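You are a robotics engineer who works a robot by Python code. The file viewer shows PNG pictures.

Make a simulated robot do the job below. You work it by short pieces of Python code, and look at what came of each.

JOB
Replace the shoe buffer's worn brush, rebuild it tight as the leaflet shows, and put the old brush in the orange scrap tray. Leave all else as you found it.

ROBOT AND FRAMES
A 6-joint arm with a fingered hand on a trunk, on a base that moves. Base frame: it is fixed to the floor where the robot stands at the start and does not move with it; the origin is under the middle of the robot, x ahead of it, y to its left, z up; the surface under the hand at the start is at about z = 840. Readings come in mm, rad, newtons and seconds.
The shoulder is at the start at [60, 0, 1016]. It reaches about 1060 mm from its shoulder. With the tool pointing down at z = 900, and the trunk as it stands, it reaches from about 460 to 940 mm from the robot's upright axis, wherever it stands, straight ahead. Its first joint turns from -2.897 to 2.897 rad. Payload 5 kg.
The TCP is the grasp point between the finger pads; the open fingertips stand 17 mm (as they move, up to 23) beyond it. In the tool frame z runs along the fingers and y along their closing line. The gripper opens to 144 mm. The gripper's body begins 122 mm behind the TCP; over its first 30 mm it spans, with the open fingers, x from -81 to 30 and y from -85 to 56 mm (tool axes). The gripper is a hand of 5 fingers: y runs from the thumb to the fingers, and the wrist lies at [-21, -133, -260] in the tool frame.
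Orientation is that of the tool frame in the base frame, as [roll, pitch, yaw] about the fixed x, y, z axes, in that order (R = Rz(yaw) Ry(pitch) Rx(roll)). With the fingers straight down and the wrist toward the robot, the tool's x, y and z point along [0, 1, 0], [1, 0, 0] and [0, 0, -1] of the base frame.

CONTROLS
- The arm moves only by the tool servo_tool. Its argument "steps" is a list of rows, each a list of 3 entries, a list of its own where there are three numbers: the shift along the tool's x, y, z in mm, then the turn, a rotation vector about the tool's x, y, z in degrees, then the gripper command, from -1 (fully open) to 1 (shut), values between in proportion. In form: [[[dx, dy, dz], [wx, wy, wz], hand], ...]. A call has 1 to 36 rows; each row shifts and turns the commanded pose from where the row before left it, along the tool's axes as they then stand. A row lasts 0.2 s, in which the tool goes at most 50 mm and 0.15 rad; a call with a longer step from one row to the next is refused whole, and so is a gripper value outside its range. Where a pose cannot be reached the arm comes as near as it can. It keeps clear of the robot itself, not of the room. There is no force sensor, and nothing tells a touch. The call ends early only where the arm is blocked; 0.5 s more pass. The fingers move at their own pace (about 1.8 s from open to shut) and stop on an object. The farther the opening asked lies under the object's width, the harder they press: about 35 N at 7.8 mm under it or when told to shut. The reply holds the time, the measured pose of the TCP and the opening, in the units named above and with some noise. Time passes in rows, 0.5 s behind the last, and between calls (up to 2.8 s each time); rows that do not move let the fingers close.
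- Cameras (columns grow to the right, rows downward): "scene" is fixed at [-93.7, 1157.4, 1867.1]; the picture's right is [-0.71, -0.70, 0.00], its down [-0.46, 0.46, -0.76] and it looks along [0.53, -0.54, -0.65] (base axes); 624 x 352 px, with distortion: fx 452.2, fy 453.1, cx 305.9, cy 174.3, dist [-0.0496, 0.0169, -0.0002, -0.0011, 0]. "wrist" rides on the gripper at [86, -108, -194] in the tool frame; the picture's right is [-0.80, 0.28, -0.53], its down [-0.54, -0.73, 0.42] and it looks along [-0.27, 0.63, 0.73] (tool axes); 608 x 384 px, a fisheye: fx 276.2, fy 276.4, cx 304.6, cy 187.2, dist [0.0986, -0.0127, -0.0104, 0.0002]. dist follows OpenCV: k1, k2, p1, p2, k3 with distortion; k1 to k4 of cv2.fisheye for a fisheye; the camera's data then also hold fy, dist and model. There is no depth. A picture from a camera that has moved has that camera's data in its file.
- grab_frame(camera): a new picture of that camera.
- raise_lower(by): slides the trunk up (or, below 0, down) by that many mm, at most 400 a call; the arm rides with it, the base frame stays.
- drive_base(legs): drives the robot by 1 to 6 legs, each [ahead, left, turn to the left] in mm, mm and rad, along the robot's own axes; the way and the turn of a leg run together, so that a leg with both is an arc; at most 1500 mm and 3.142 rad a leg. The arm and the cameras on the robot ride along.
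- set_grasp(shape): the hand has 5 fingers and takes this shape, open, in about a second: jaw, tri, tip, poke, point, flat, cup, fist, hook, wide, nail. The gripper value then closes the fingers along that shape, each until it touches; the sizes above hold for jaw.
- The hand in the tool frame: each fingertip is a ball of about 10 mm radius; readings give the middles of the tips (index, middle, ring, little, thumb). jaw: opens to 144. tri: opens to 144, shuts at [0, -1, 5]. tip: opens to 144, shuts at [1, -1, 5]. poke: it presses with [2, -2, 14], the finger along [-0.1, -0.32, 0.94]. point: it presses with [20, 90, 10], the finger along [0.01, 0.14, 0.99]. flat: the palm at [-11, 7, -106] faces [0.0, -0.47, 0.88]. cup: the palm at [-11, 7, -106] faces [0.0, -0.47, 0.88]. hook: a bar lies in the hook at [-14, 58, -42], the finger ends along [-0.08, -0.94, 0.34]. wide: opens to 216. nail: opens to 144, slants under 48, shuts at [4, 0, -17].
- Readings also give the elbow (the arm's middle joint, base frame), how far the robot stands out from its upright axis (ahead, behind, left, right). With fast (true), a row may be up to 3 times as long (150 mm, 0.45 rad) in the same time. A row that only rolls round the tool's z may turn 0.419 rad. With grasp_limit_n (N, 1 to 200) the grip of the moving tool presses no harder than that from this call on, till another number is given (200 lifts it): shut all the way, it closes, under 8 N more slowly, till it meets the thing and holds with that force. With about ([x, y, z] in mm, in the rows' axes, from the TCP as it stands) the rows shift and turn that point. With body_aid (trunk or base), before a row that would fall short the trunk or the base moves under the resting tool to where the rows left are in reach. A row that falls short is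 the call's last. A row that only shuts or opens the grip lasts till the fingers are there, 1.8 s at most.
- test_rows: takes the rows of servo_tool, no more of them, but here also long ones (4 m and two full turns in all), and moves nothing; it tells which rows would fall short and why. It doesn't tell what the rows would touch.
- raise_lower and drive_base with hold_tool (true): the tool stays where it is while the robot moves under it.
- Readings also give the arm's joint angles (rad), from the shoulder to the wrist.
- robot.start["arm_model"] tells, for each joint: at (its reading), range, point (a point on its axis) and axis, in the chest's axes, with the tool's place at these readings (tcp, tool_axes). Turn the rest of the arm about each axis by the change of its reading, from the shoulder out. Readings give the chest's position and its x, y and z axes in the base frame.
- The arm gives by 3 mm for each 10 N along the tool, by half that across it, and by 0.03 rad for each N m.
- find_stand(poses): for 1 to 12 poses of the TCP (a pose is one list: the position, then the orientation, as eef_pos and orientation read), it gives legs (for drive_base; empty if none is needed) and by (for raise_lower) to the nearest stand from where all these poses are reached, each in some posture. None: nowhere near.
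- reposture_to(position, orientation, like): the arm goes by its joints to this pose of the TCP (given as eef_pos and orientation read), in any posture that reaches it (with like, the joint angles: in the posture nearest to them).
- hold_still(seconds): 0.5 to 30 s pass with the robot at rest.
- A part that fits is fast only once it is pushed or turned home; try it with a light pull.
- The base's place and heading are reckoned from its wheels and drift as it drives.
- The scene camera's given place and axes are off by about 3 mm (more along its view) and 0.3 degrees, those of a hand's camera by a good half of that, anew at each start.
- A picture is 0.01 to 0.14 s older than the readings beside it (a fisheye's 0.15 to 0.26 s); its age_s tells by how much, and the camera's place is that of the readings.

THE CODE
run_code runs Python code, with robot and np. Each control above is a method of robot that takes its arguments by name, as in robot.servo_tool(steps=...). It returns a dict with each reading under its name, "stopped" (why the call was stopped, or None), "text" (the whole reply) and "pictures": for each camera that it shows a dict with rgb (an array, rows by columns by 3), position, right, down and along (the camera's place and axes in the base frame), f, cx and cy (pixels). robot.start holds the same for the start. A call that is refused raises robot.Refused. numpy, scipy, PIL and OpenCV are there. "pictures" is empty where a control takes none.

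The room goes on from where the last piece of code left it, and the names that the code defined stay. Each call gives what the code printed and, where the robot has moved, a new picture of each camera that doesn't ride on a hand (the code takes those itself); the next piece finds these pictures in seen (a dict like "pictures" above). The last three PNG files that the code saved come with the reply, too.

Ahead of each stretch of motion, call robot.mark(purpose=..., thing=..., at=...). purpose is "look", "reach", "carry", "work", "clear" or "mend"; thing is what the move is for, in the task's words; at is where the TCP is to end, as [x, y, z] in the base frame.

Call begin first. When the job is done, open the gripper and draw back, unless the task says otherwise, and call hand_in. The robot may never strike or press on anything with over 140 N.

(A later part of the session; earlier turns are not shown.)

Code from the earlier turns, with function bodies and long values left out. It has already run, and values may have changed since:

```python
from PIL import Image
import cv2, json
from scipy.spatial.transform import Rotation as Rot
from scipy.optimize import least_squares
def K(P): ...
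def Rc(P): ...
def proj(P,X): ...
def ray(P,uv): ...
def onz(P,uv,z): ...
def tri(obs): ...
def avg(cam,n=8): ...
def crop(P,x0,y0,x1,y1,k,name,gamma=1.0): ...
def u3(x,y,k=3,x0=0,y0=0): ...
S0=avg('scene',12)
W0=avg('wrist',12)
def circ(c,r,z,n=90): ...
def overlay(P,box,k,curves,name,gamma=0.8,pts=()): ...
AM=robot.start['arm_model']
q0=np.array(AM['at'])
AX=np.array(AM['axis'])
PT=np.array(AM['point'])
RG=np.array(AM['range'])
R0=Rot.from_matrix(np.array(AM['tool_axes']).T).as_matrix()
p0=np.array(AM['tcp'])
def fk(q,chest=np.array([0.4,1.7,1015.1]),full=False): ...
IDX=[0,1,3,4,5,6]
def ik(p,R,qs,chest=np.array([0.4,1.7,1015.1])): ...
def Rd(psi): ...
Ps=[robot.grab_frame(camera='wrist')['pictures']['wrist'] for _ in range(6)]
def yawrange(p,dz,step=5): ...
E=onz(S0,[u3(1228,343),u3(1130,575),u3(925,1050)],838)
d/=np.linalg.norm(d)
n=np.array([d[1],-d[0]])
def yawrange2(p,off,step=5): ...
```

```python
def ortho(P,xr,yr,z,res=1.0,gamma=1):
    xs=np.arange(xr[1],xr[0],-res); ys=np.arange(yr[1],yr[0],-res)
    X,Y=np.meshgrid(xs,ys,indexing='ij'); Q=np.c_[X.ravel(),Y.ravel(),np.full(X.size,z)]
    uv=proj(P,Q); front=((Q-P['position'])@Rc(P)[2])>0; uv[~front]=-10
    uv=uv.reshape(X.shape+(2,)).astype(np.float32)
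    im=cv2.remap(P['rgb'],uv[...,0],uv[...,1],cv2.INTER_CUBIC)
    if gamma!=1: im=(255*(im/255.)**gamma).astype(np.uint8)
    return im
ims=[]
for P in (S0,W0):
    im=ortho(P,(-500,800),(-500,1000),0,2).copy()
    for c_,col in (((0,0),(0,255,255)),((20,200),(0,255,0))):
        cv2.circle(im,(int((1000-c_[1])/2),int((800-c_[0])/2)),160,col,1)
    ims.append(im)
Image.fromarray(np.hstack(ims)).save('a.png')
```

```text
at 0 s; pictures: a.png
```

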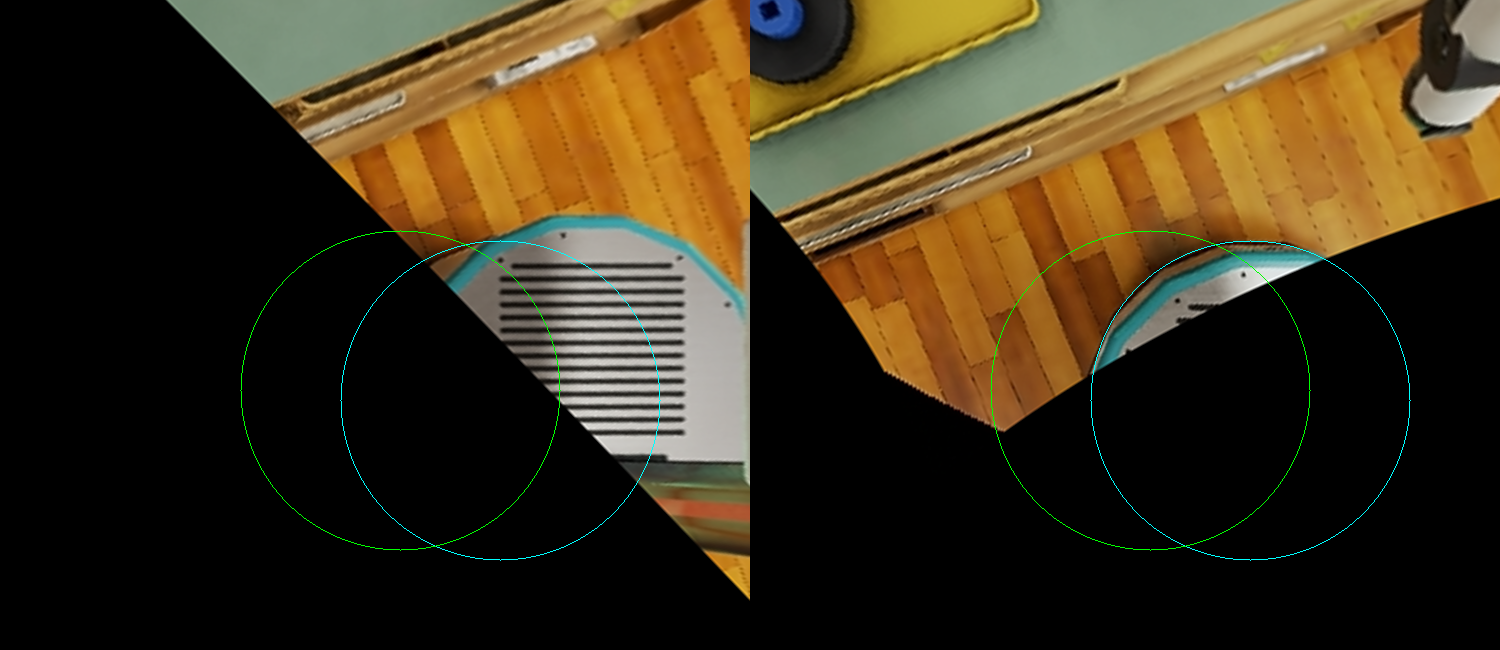

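```python
robot.mark(purpose='reach',thing='black knob of the shoe buffer',at=[678,240,1008])
r=robot.drive_base(legs=[[40,150,0]]); print(r['text'])
r=robot.set_grasp(shape='tri'); print(r['text'])
W1=avg('wrist',6); S1=avg('scene',6)
Image.fromarray(W1['rgb']).resize((1824,1152),Image.LANCZOS).save('a.png')
```

```text
clock: 1.7
eef_pos: [562.1, 290.2, 1207.7]
orientation: [-3.141, 0.002, 1.569]
opening: 143.8
shape: jaw
fingertips: [[9.5, 81.1, 5.2], [-15.6, 82.3, 5.9], [-38.6, 82.4, -0.1], [-60.8, 80.7, -26.0], [0.1, -83.0, 2.7]]
joint angles: [-0.346, -0.258, 0.0, 1.676, -0.599, 1.318, 0.01]
elbow: [51.6, 131.3, 1367.4]
trunk travel left (down, up): [-425.0, 165.0]
robot x, y, heading: [40.7, 150.7, 0.005]
stands out: [628.0, 319.0, 319.0, 319.0]
chest position: [40.8, 151.8, 1016.5]
chest axes: [[1.0, -0.0021, -0.0004], [0.0021, 1.0, -0.0008], [0.0004, 0.0008, 1.0]]
clock: 2.6
eef_pos: [561.9, 290.0, 1208.0]
orientation: [3.141, 0.002, 1.567]
opening: 143.7
shape: tri
fingertips: [[12.7, 81.0, 5.2], [-13.0, 81.7, 6.4], [-37.6, -10.4, -75.5], [-52.1, -13.0, -80.3], [0.1, -83.0, 2.7]]
joint angles: [-0.346, -0.258, 0.0, 1.676, -0.6, 1.318, 0.012]
elbow: [51.6, 131.3, 1367.4]
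trunk travel left (down, up): [-425.0, 165.0]
robot x, y, heading: [40.7, 150.8, 0.005]
stands out: [628.0, 319.0, 319.0, 319.0]
chest position: [40.7, 151.8, 1016.5]
chest axes: [[1.0, -0.0021, -0.0003], [0.0021, 1.0, -0.0007], [0.0003, 0.0007, 1.0]]
at 3 s; pictures: scene, a.png
```

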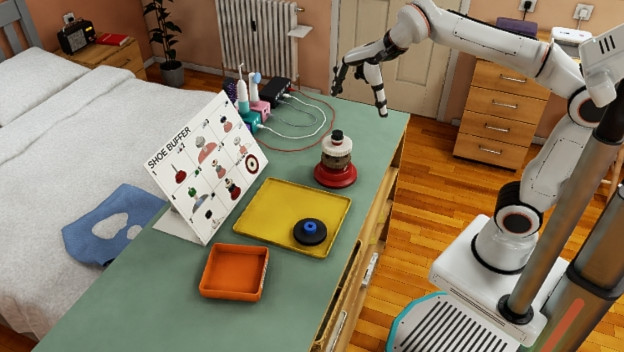

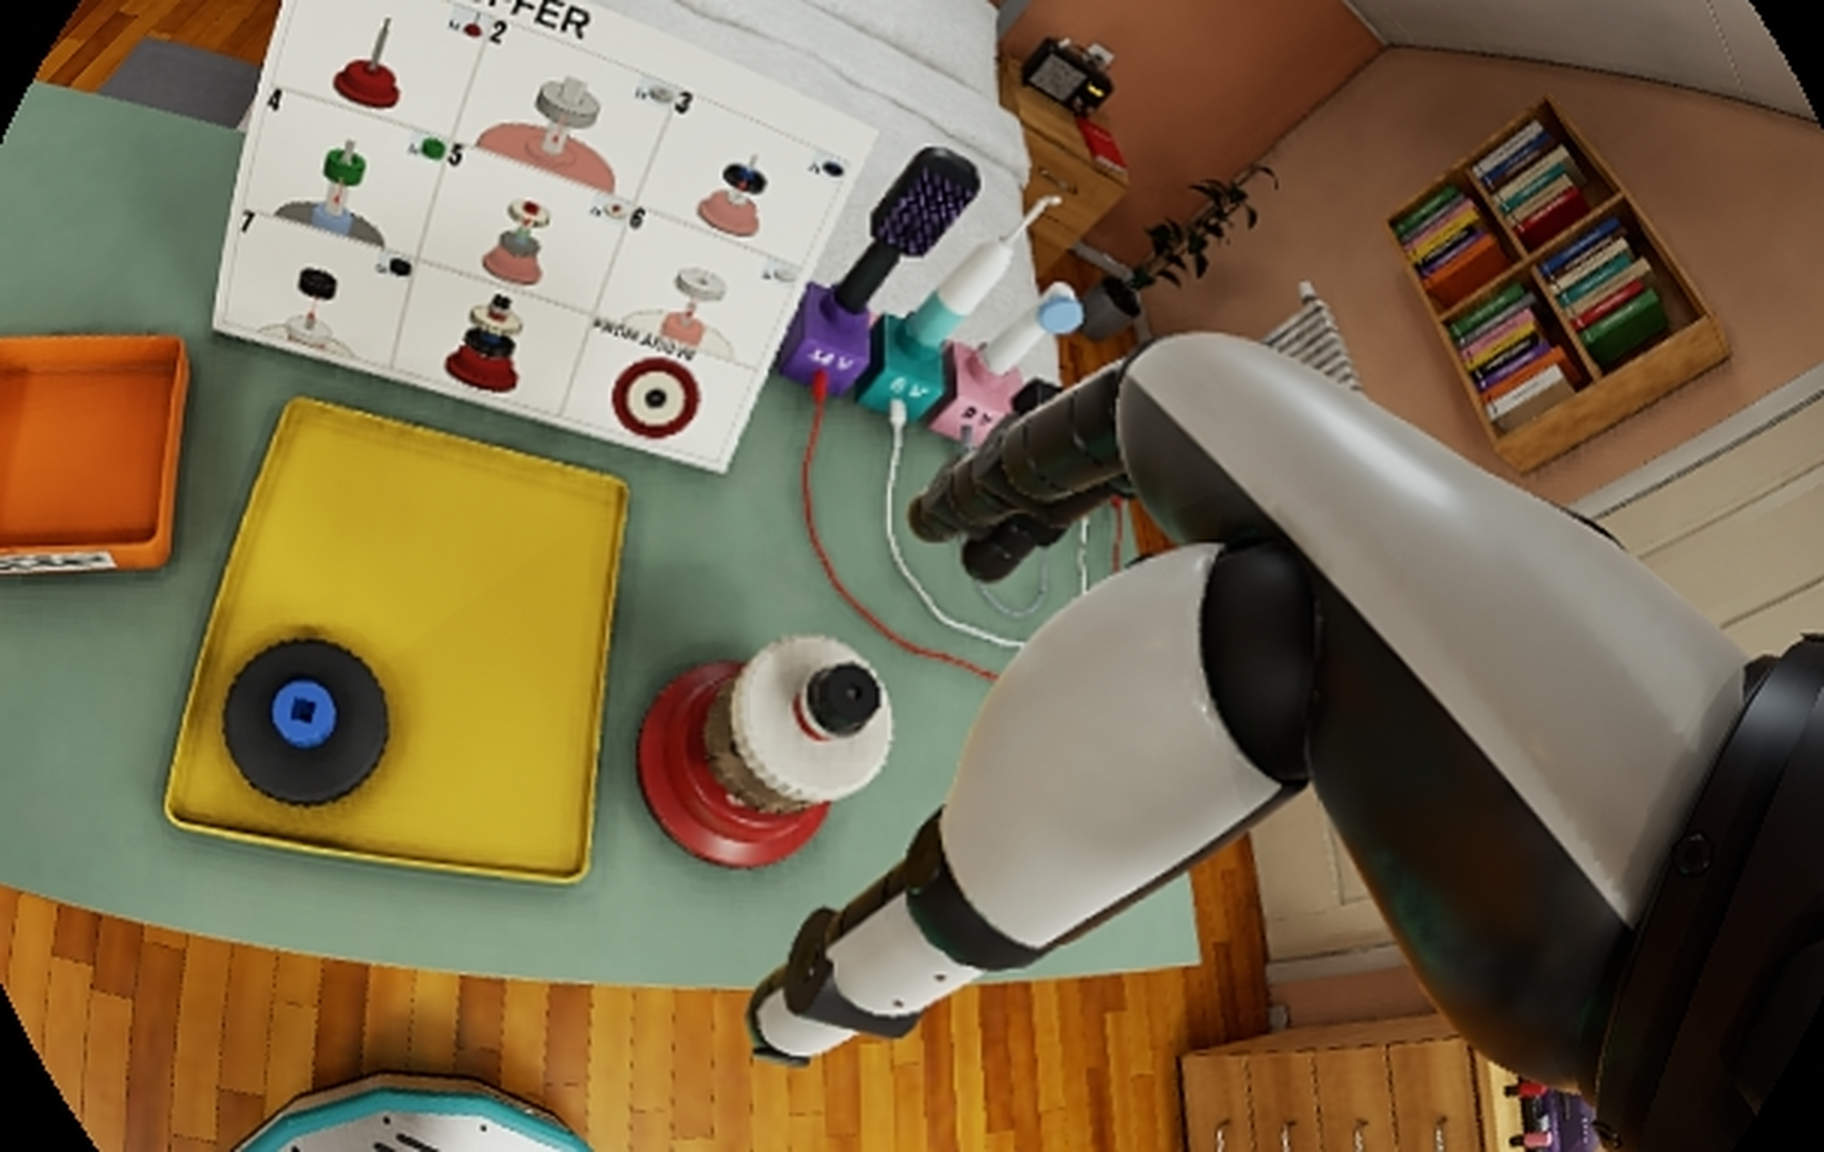

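```python
crop(W1,65,0,295,160,8,'a.png')
crop(W1,65,200,140,280,12,'b.png',0.7)
crop(W1,205,200,305,295,11,'c.png',0.7)
print(tri([(W0,u3(707,298,9,140,130)),(W1,u3(853,692))]))
print(tri([(W0,u3(158,517)),(W1,u3(304,710))]))
def pose(r): return np.array(r['eef_pos'],float),Rot.from_euler('xyz',r['orientation']).as_matrix()
p,R=pose(r); print(R.T@(W1['position']-p)); print(np.round(Rc(W1)@R,4).tolist())
p,R=pose(robot.start); print(R.T@(W0['position']-p)); print(np.round(Rc(W0)@R,4).tolist())
print(r['eef_pos'],r['orientation'])
```

```text
(array([ 680.88,  240.39, 1016.99]), [0.0, 0.0])
(array([551.14, 501.01, 875.34]), [0.1, 0.1])
[  86.   -107.61 -194.84]
[[-0.7959, 0.2844, -0.5345], [-0.5433, -0.7249, 0.4234], [-0.267, 0.6274, 0.7315]]
[  84.71 -108.08 -196.04]
[[-0.7957, 0.2831, -0.5355], [-0.5428, -0.7255, 0.4231], [-0.2687, 0.6273, 0.7309]]
[561.9, 290.0, 1208.0] [3.141, 0.002, 1.567]
at 3 s; pictures: a.png, b.png, c.png
```

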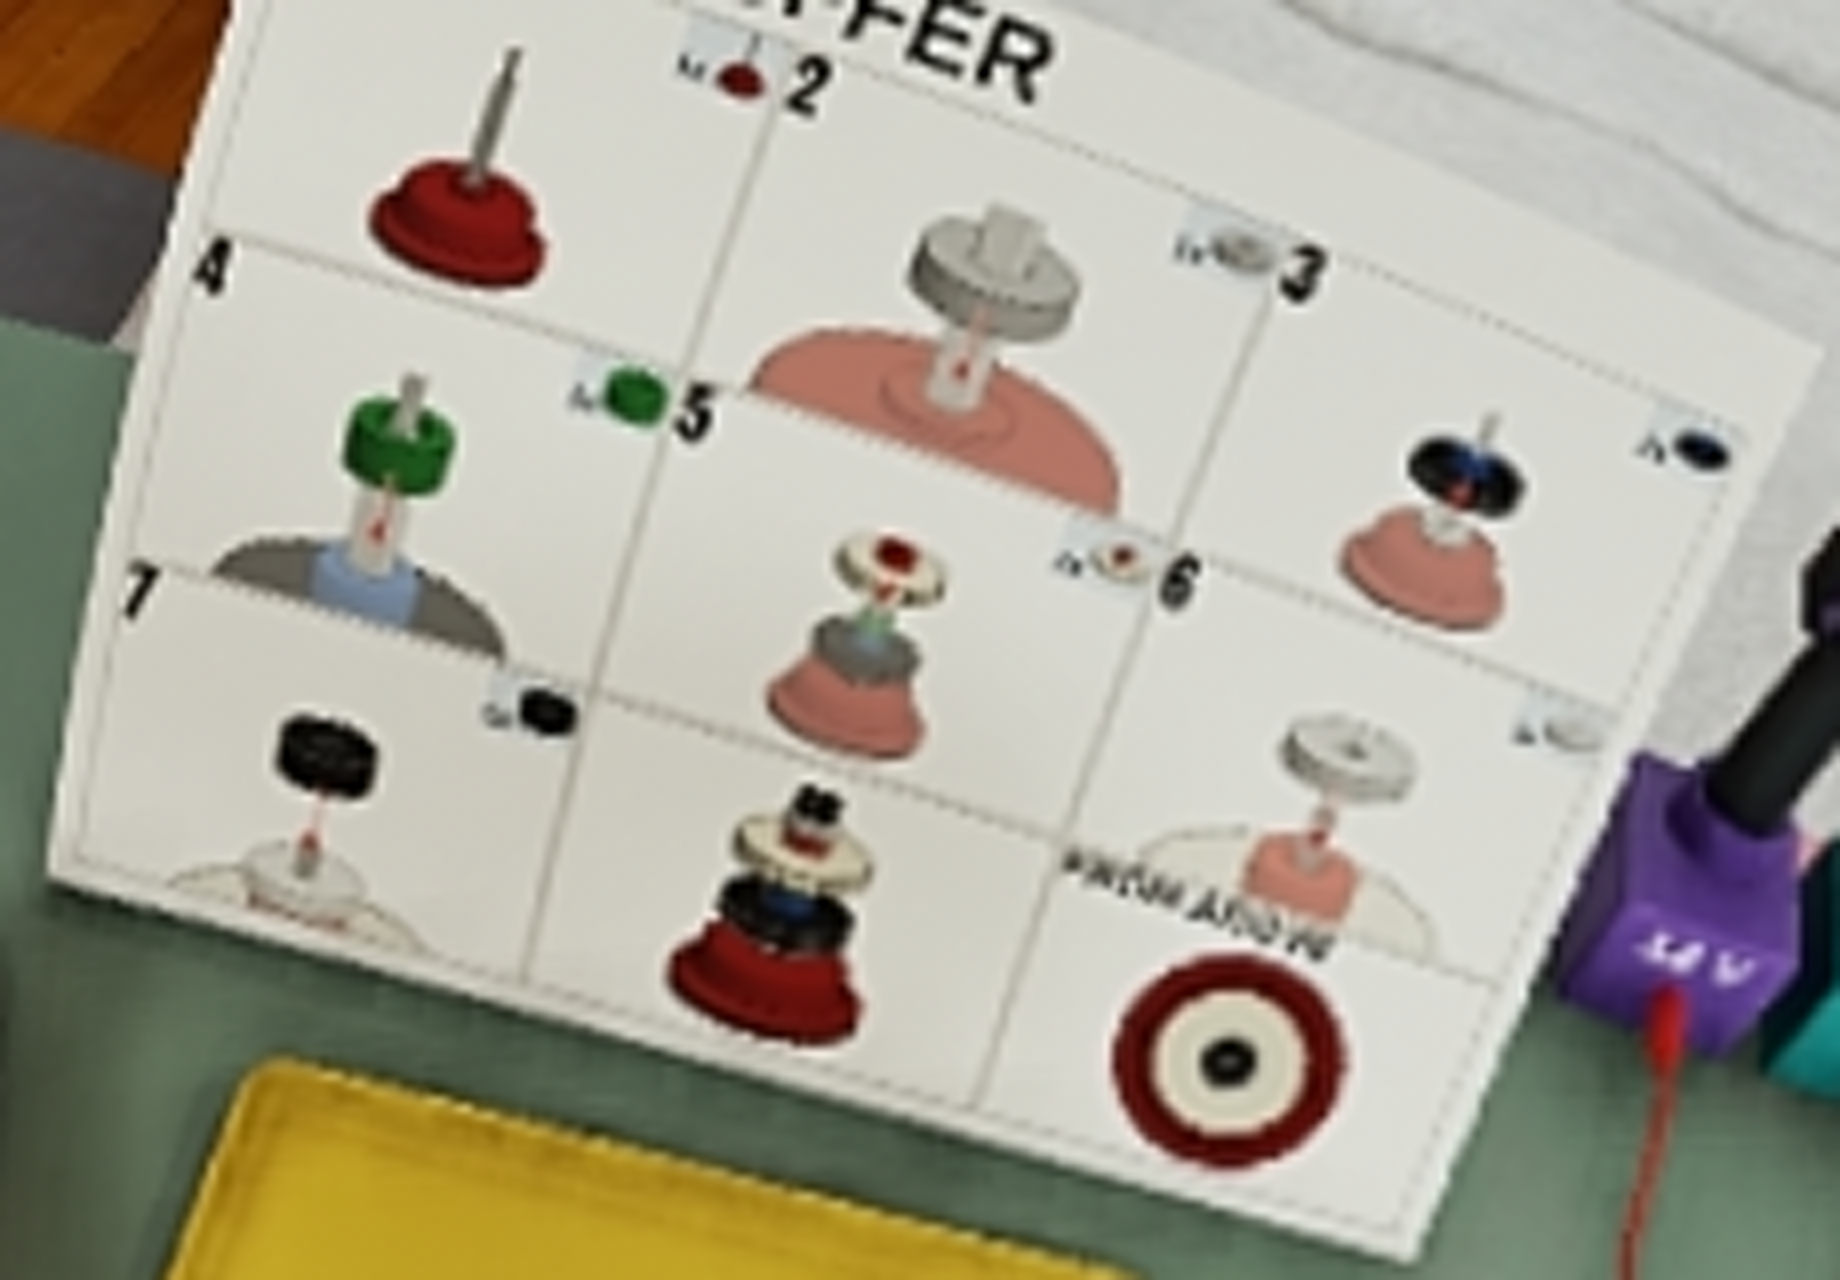

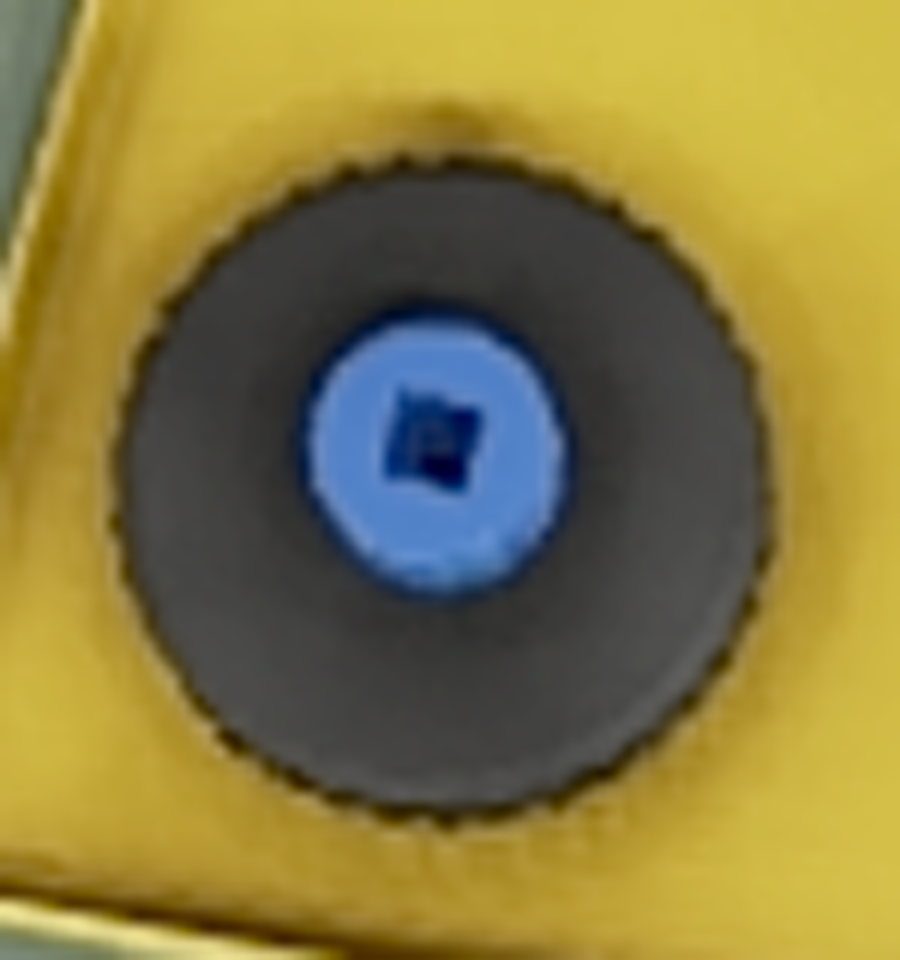

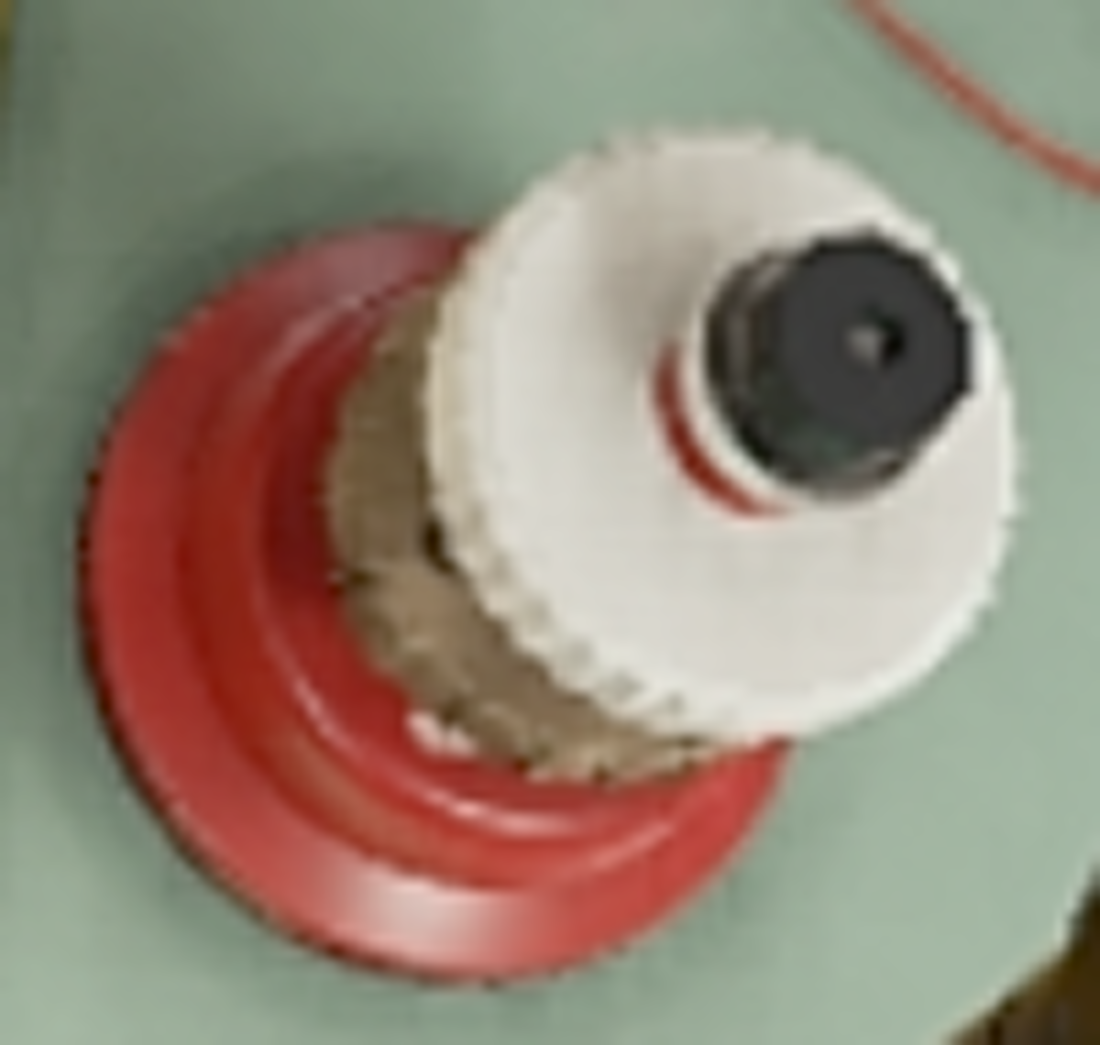

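```python
LOG=[]; VIEWS={}
ST={'p':None,'R':None,'open':144.,'r':r}
ST['p'],ST['R']=pose(r)
def gv(o): return float(np.clip(1-o/72.,-1,1))
def psi_of(R): return float(np.degrees(np.arctan2(R[1,1],R[0,1])))
def torows(poses,p=None,R=None):
    p=ST['p'].copy() if p is None else p; R=ST['R'].copy() if R is None else R; rows=[]
    for P_,R_,o in poses:
        d=R.T@(np.array(P_,float)-p); w=Rot.from_matrix(R.T@R_).as_rotvec(degrees=True)
        rows.append([[float(x) for x in d],[float(x) for x in w],gv(o)]); p=np.array(P_,float); R=R_
    return rows
def plan(wps,v=40,w=8.0,blend=25,ease=True):
    # wps: (pos, R, opening); rounded corners, eased ends
    P=[ST['p'].copy()]+[np.array(a[0],float) for a in wps]; Rs=[ST['R']]+[a[1] for a in wps]; O=[ST['open']]+[a[2] for a in wps]
    dense=[]
    for i in range(len(wps)):
        rv=Rot.from_matrix(Rs[i].T@Rs[i+1]).as_rotvec(); L=np.linalg.norm(P[i+1]-P[i])
        n=max(2,int(np.ceil(max(L/v,np.degrees(np.linalg.norm(rv))/w)*40)))
        for t in np.linspace(0,1,n,endpoint=False):
            dense.append(np.r_[P[i]+t*(P[i+1]-P[i]),Rot.from_matrix(Rs[i]@Rot.from_rotvec(rv*t).as_matrix()).as_quat(),O[i]+t*(O[i+1]-O[i])])
    dense.append(np.r_[P[-1],Rot.from_matrix(Rs[-1]).as_quat(),O[-1]]); D=np.array(dense)
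    for i in range(1,len(D)):
        if D[i,3:7]@D[i-1,3:7]<0: D[i,3:7]*=-1
    k=max(1,int(40*blend/v)) if ease else 1
    D=np.vstack([np.repeat(D[:1],k*2,0),D,np.repeat(D[-1:],k*2,0)])
    ker=np.ones(2*k+1)/(2*k+1); D=np.stack([np.convolve(D[:,j],ker,'valid') for j in range(8)],1)
    n=int(np.ceil((len(D)-1)/40)); out=[]
    for s in np.linspace(0,len(D)-1,n+1)[1:]:
        i=min(int(s),len(D)-2); f=s-i; d=D[i]*(1-f)+D[i+1]*f
        out.append((d[:3],Rot.from_quat(d[3:7]).as_matrix(),d[7]))
    return out
def report(r):
    p,R=pose(r); e=Rot.from_matrix(R@ST['R'].T).as_rotvec(degrees=True)
    print('t',r['clock'],'pos',p,'psi %.1f'%psi_of(R),'err',p-ST['p'],'rot',e,'open',r['opening'],'stop',r['stopped'])
def run(poses,test=True,**kw):
    for i in range(0,len(poses),36):
        ch=poses[i:i+36]; rows=torows(ch)
        if test:
            t=robot.test_rows(steps=rows)
            if 'every row is in reach' not in t['text']:
                print(t['text']); raise RuntimeError('out of reach')
        r=robot.servo_tool(steps=rows,**kw)
        ST['p'],ST['R'],ST['open']=np.array(ch[-1][0],float),ch[-1][1],ch[-1][2]; ST['r']=r; LOG.append((ST['p'].copy(),ST['R'].copy(),r))
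        report(r)
        if r['stopped']: print(r['text']); break
    return r
def look(name,n=6):
    P=avg('wrist',n); P['r']=ST['r']; P['cmd']=(ST['p'].copy(),ST['R'].copy()); VIEWS[name]=P; return P
def full(P,name,k=3,gamma=0.85): crop(P,0,0,608,384,k,name,gamma)
def box(P,X,h):
    u,v=proj(P,X)[0]; x0=int(np.clip(u-h,0,P['rgb'].shape[1]-2*h)); y0=int(np.clip(v-h,0,P['rgb'].shape[0]-2*h)); return (x0,y0,x0+2*h,y0+2*h)
robot.mark(purpose='reach',thing='black knob of the shoe buffer',at=[680,240,1012])
r=run(plan([([660,248,1100],Rd(-40),100)]))
P=look('k1'); full(P,'a.png'); crop(P,*box(P,[680,240,990],60),9,'b.png',0.6); print(r['text'])
```

```text
t 5.2 pos [ 661.4  248.5 1099. ] psi -39.7 err [ 1.4  0.5 -1. ] rot [-0.02  0.06  0.31] open 101.3 stop None
clock: 5.2
eef_pos: [661.4, 248.5, 1099.0]
orientation: [-3.141, 0.001, 0.878]
opening: 101.3
shape: tri
fingertips: [[11.8, 60.1, 6.8], [-12.8, 60.1, 5.1], [-34.5, -9.7, -78.2], [-51.4, -11.2, -88.0], [-0.1, -60.5, 5.2]]
joint angles: [-0.36, 0.061, 0.0, 1.62, -0.997, 1.389, 0.813]
elbow: [158.7, 173.2, 1368.4]
joints allow a turn about the tool's z of: [1.222, -2.793]
trunk travel left (down, up): [-425.0, 165.0]
robot x, y, heading: [40.7, 150.8, 0.005]
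stands out: [700.0, 319.0, 319.0, 319.0]
chest position: [41.2, 151.8, 1016.5]
chest axes: [[1.0, -0.0021, -0.0008], [0.0021, 1.0, -0.0007], [0.0008, 0.0007, 1.0]]
at 5 s; pictures: scene, a.png, b.png
```

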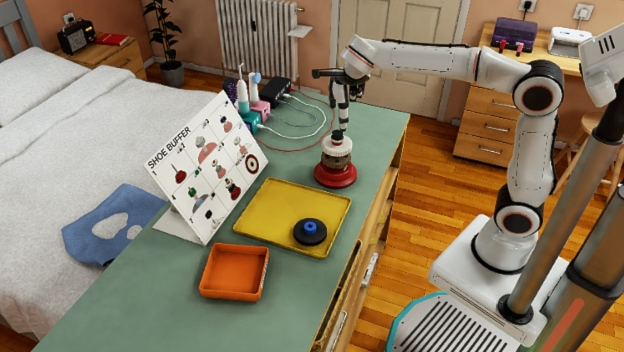

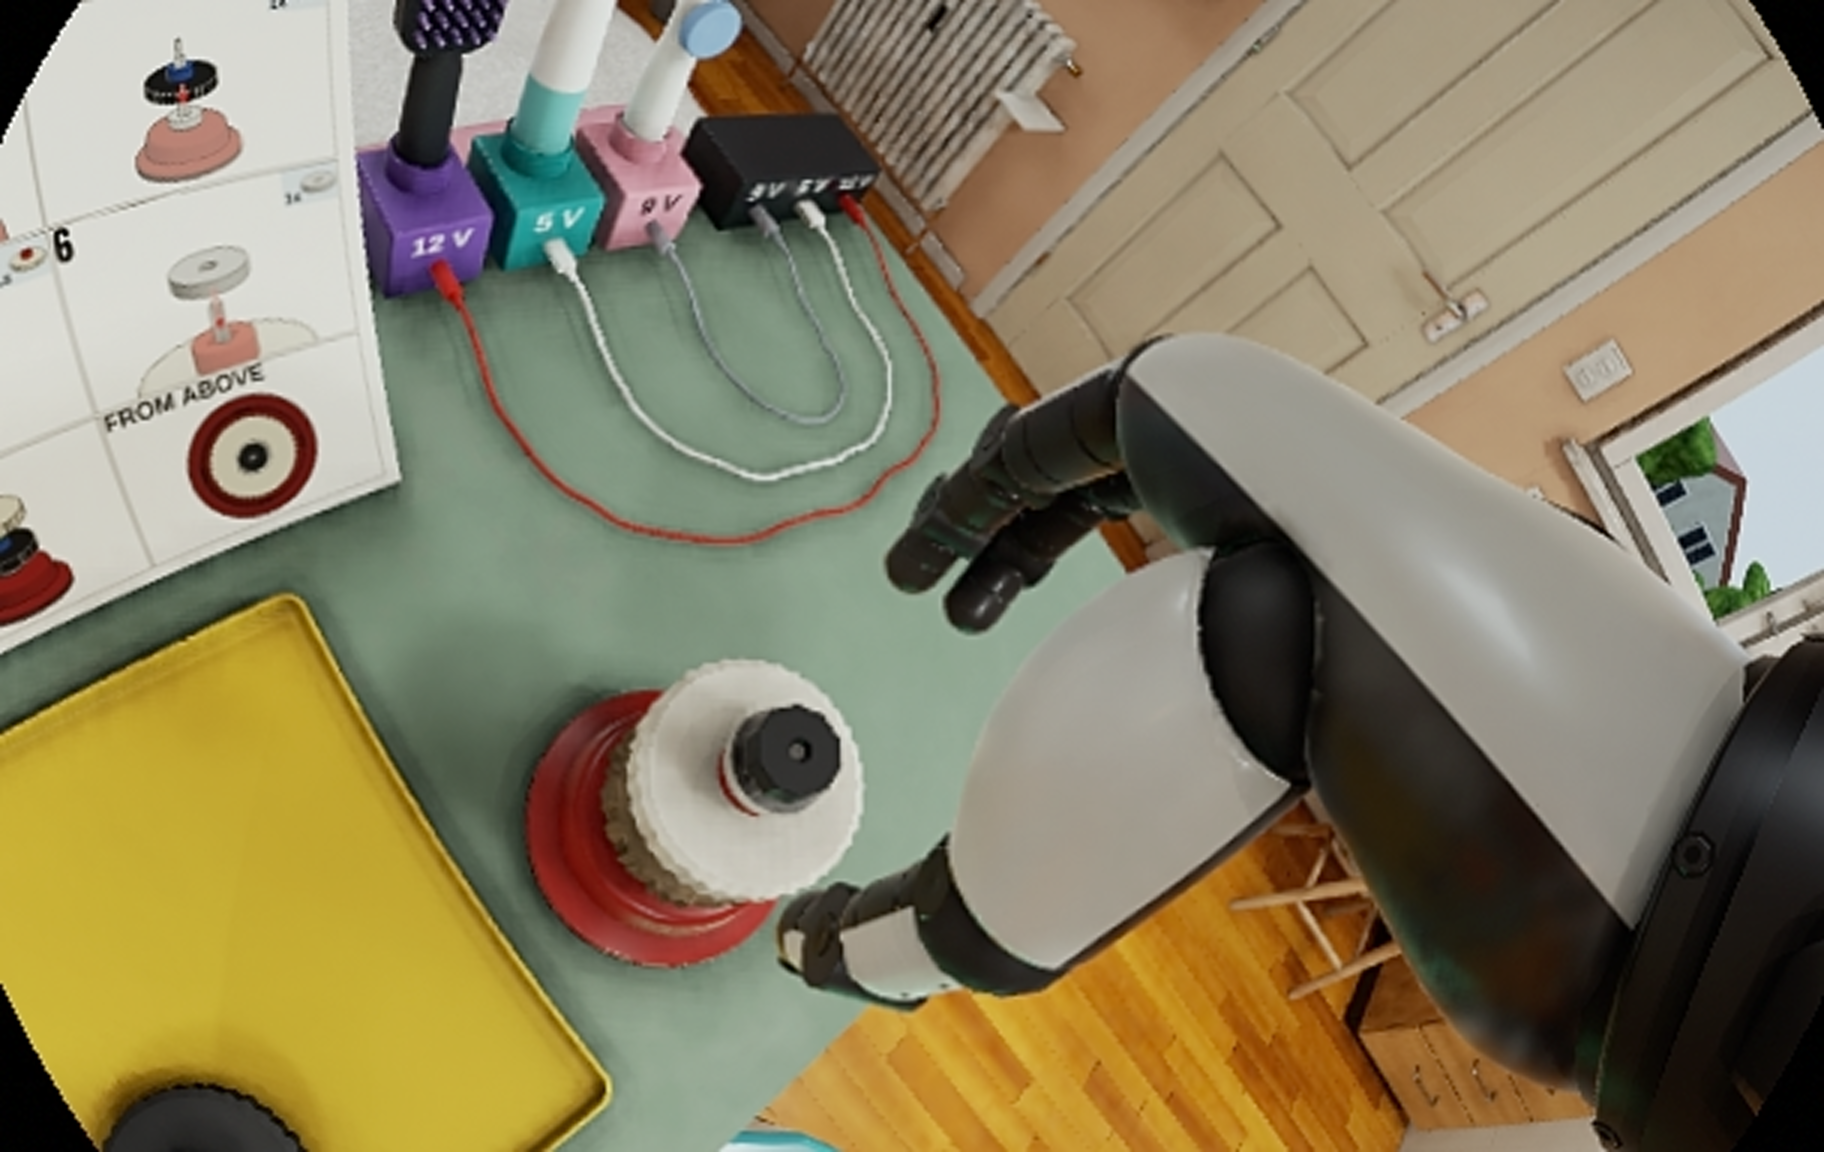

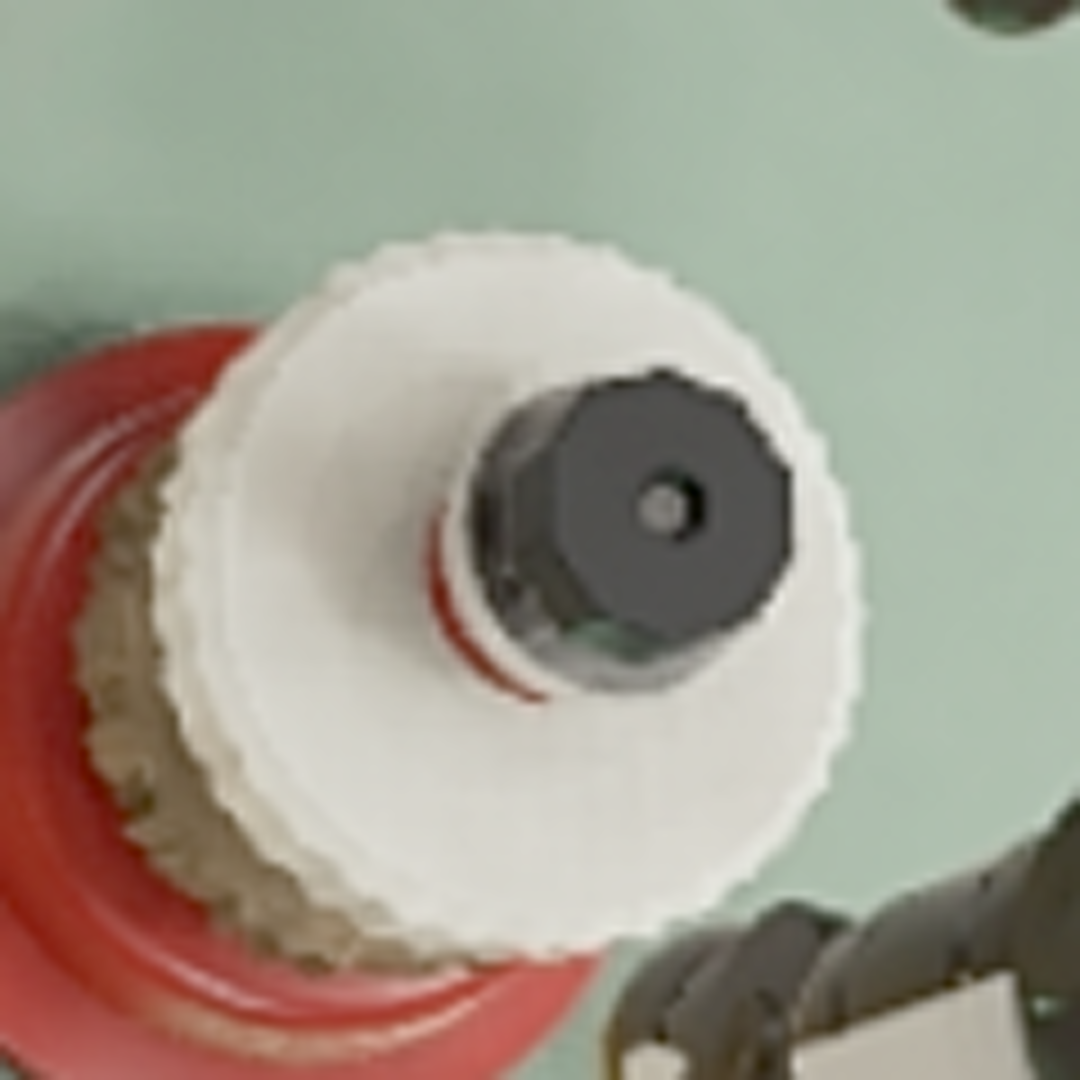

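```python
b=box(P,[680,240,990],60); print(b)
uv1=u3(672,505,9,b[0],b[1])
print(tri([(W0,u3(711,296,9,140,130)),(W1,u3(876,338,11,205,200)),(P,uv1)]))
r=run(plan([([680,240,1050],Rd(-100),70)]))
P=look('k2'); full(P,'a.png'); b=box(P,[680,240,1000],60); print(b); crop(P,*b,9,'b.png',0.6); print(r['text'])
```

```text
(192, 194, 312, 314)
(array([ 677.37,  240.36, 1023.59]), [0.7, 2.0, 1.4])
t 7.4 pos [ 680.3  239.7 1051.5] psi -100.1 err [ 0.3 -0.3  1.5] rot [ 0.02 -0.06 -0.08] open 69.7 stop None
(212, 199, 332, 319)
clock: 7.4
eef_pos: [680.3, 239.7, 1051.5]
orientation: [-3.141, -0.001, -0.176]
opening: 69.7
shape: tri
fingertips: [[12.1, 45.0, 5.6], [-12.8, 45.0, 4.5], [-34.2, -10.3, -78.8], [-49.9, -12.4, -87.5], [0.2, -45.3, 4.5]]
joint angles: [-0.368, 0.511, 0.0, 1.136, -1.396, 2.292, 1.229]
elbow: [293.7, 223.4, 1304.5]
joints allow a turn about the tool's z of: [0.349, -3.84]
trunk travel left (down, up): [-425.0, 165.0]
robot x, y, heading: [40.7, 150.8, 0.005]
stands out: [764.0, 319.0, 319.0, 319.0]
chest position: [42.9, 152.4, 1016.7]
chest axes: [[1.0, -0.0021, -0.0012], [0.0021, 1.0, -0.0009], [0.0012, 0.0009, 1.0]]
at 7 s; pictures: scene, a.png, b.png
```

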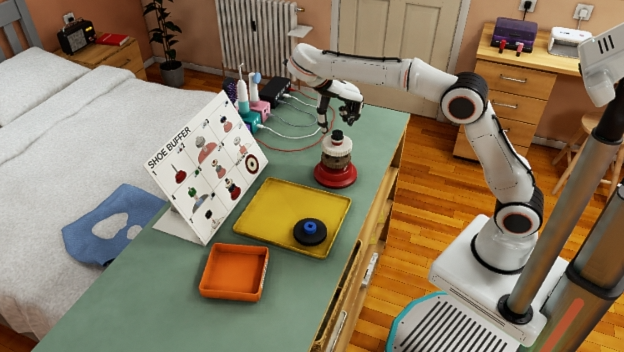

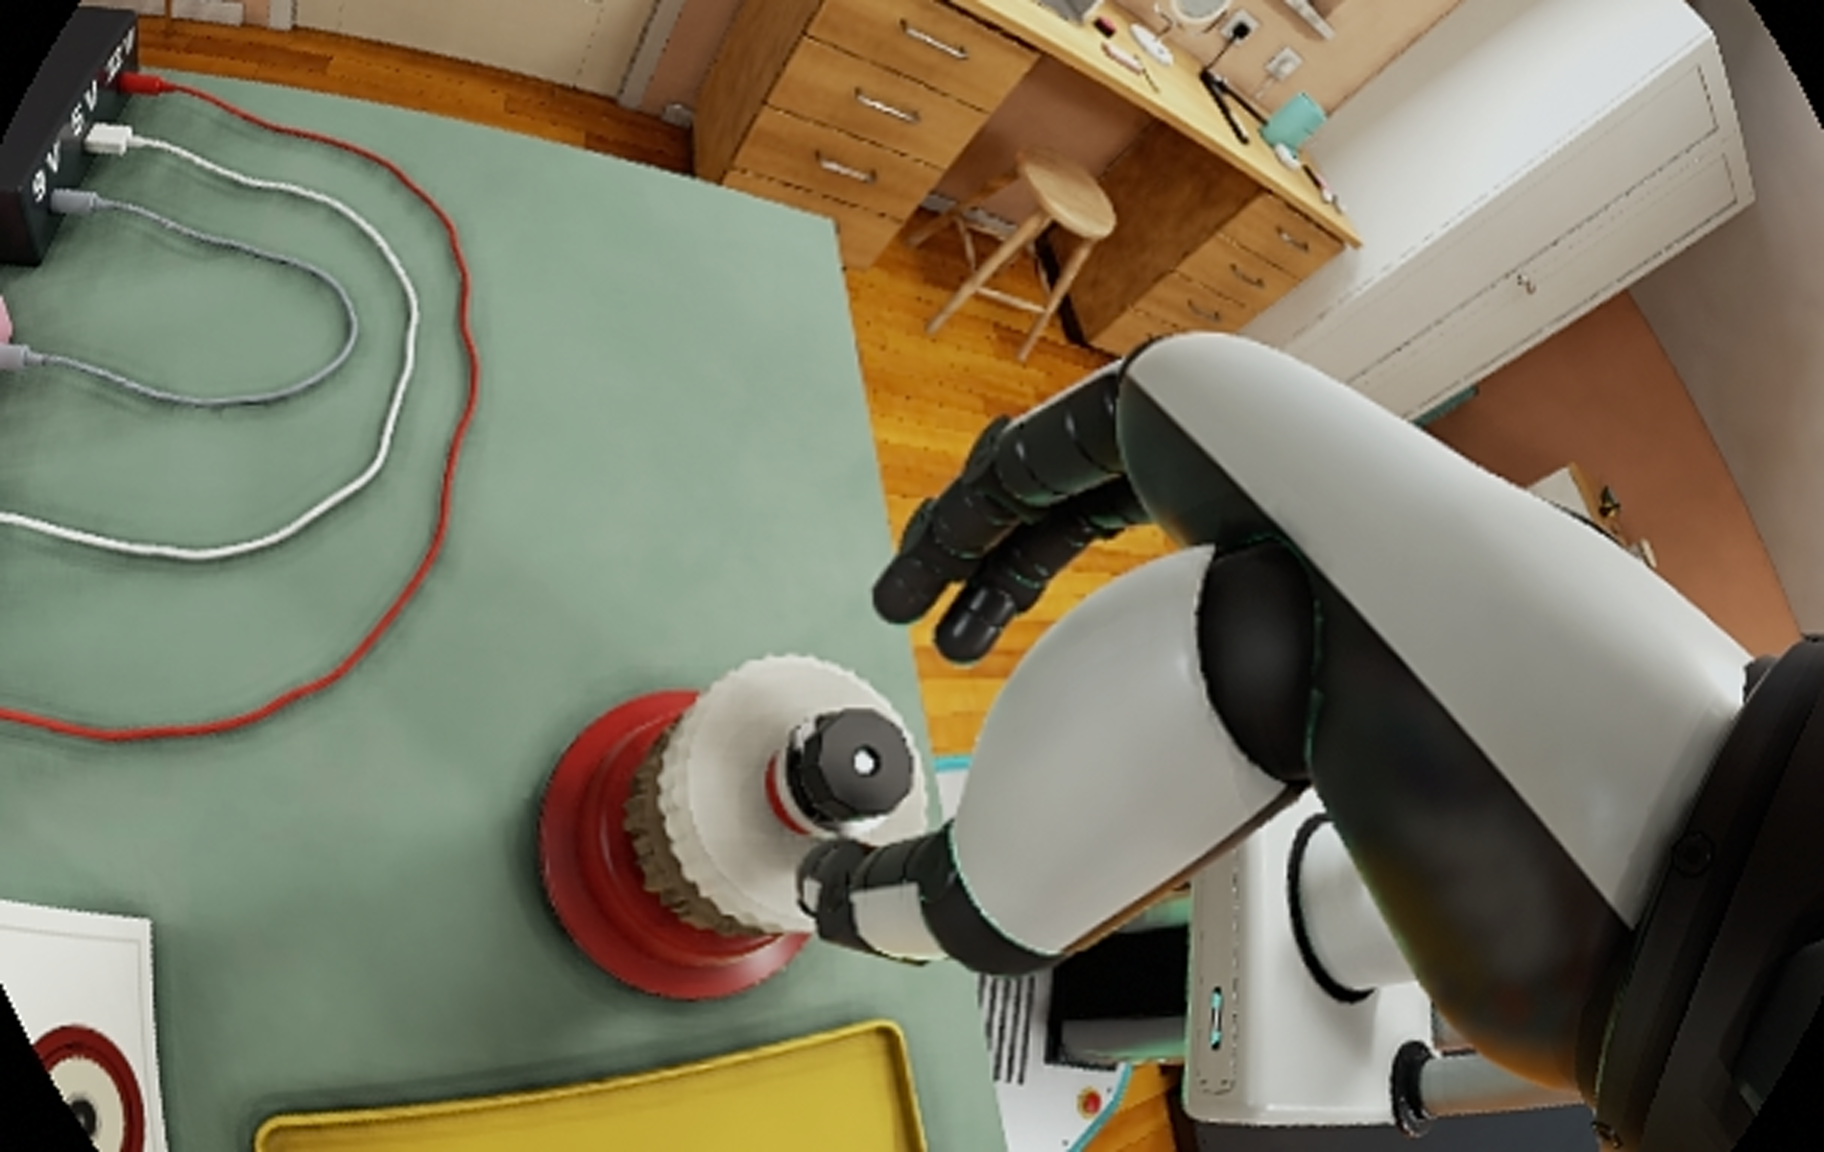

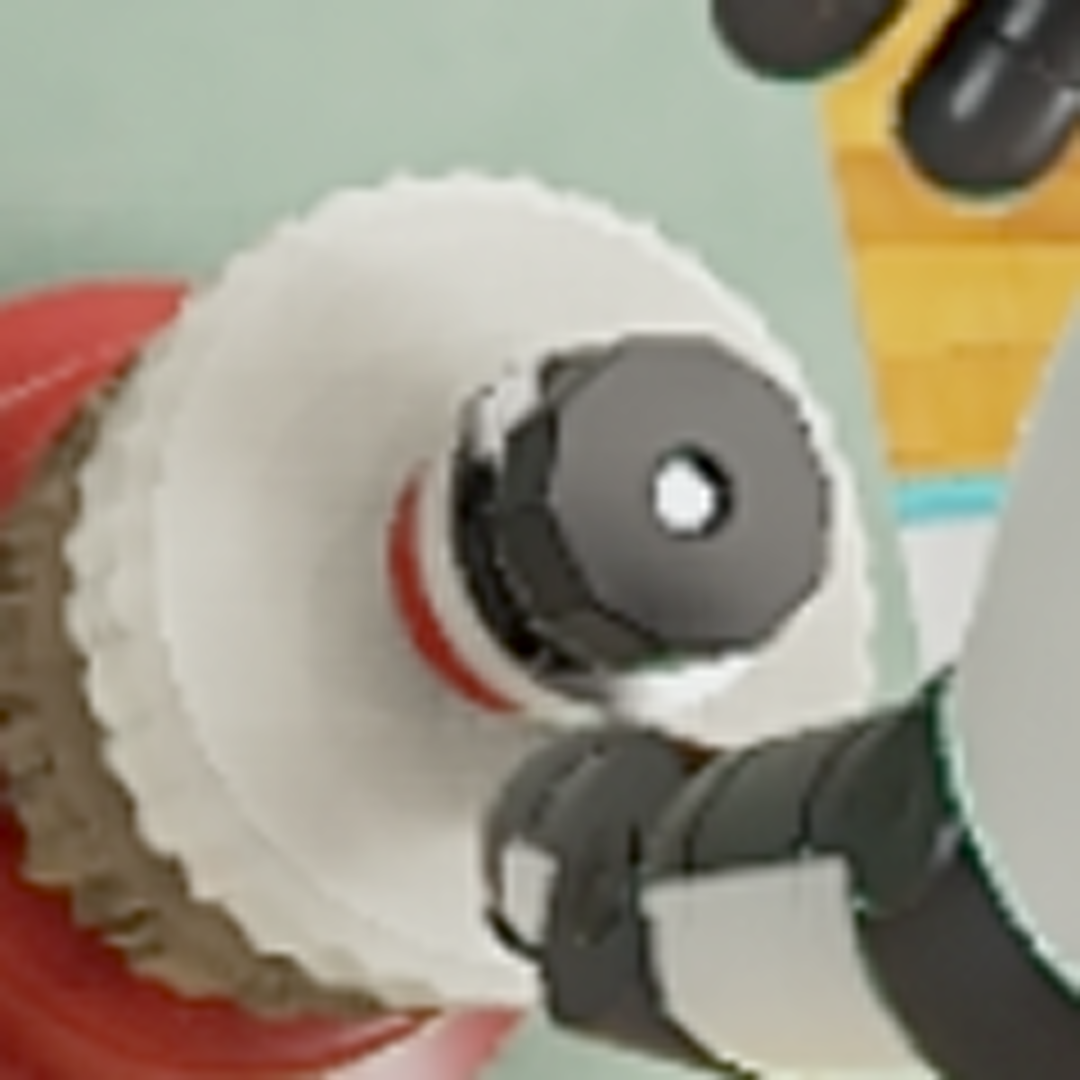

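```python
K1,K2=VIEWS['k1'],VIEWS['k2']; VIEWS['w1']=W1
o=[(W1,u3(876,338,11,205,200)),(K1,uv1),(K2,u3(693,493,9,212,199))]
print(tri(o),tri(o[1:]),tri([o[0],o[2]]))
for P in (K1,K2):
    p,R=pose(P['r']); print(R.T@(P['position']-p)); print(np.round(Rc(P)@R,4).tolist())
X,_=tri(o); c=X[:2]; zt=X[2]
cur=[circ(c,17,zt),circ(c,19,zt-20),circ(c,19,zt-28),circ(c,18,zt-40),circ(c,48,zt-40),circ(c,52,zt-58),circ(c,76,842)]
overlay(K1,(172,194,312,334),8,cur,'a.png',0.6); 
tips=lambda P:[pose(P['r'])[0]+pose(P['r'])[1]@np.array(t) for t in P['r']['fingertips']]
overlay(K2,(175,185,335,345),7,cur,'b.png',0.6,pts=tips(K2));
```

```text
(array([ 676.49,  240.98, 1026.61]), [2.5, 0.7, 1.9]) (array([ 676.75,  239.94, 1027.26]), [0.7, 0.7]) (array([ 676.28,  241.14, 1026.26]), [2.2, 2.2])
[  86.22 -107.85 -196.22]
[[-0.798, 0.2819, -0.5326], [-0.5405, -0.7256, 0.4258], [-0.2664, 0.6277, 0.7315]]
[  84.68 -107.57 -193.95]
[[-0.7969, 0.285, -0.5327], [-0.5421, -0.7265, 0.4223], [-0.2666, 0.6253, 0.7334]]
at 7 s; pictures: a.png, b.png
```

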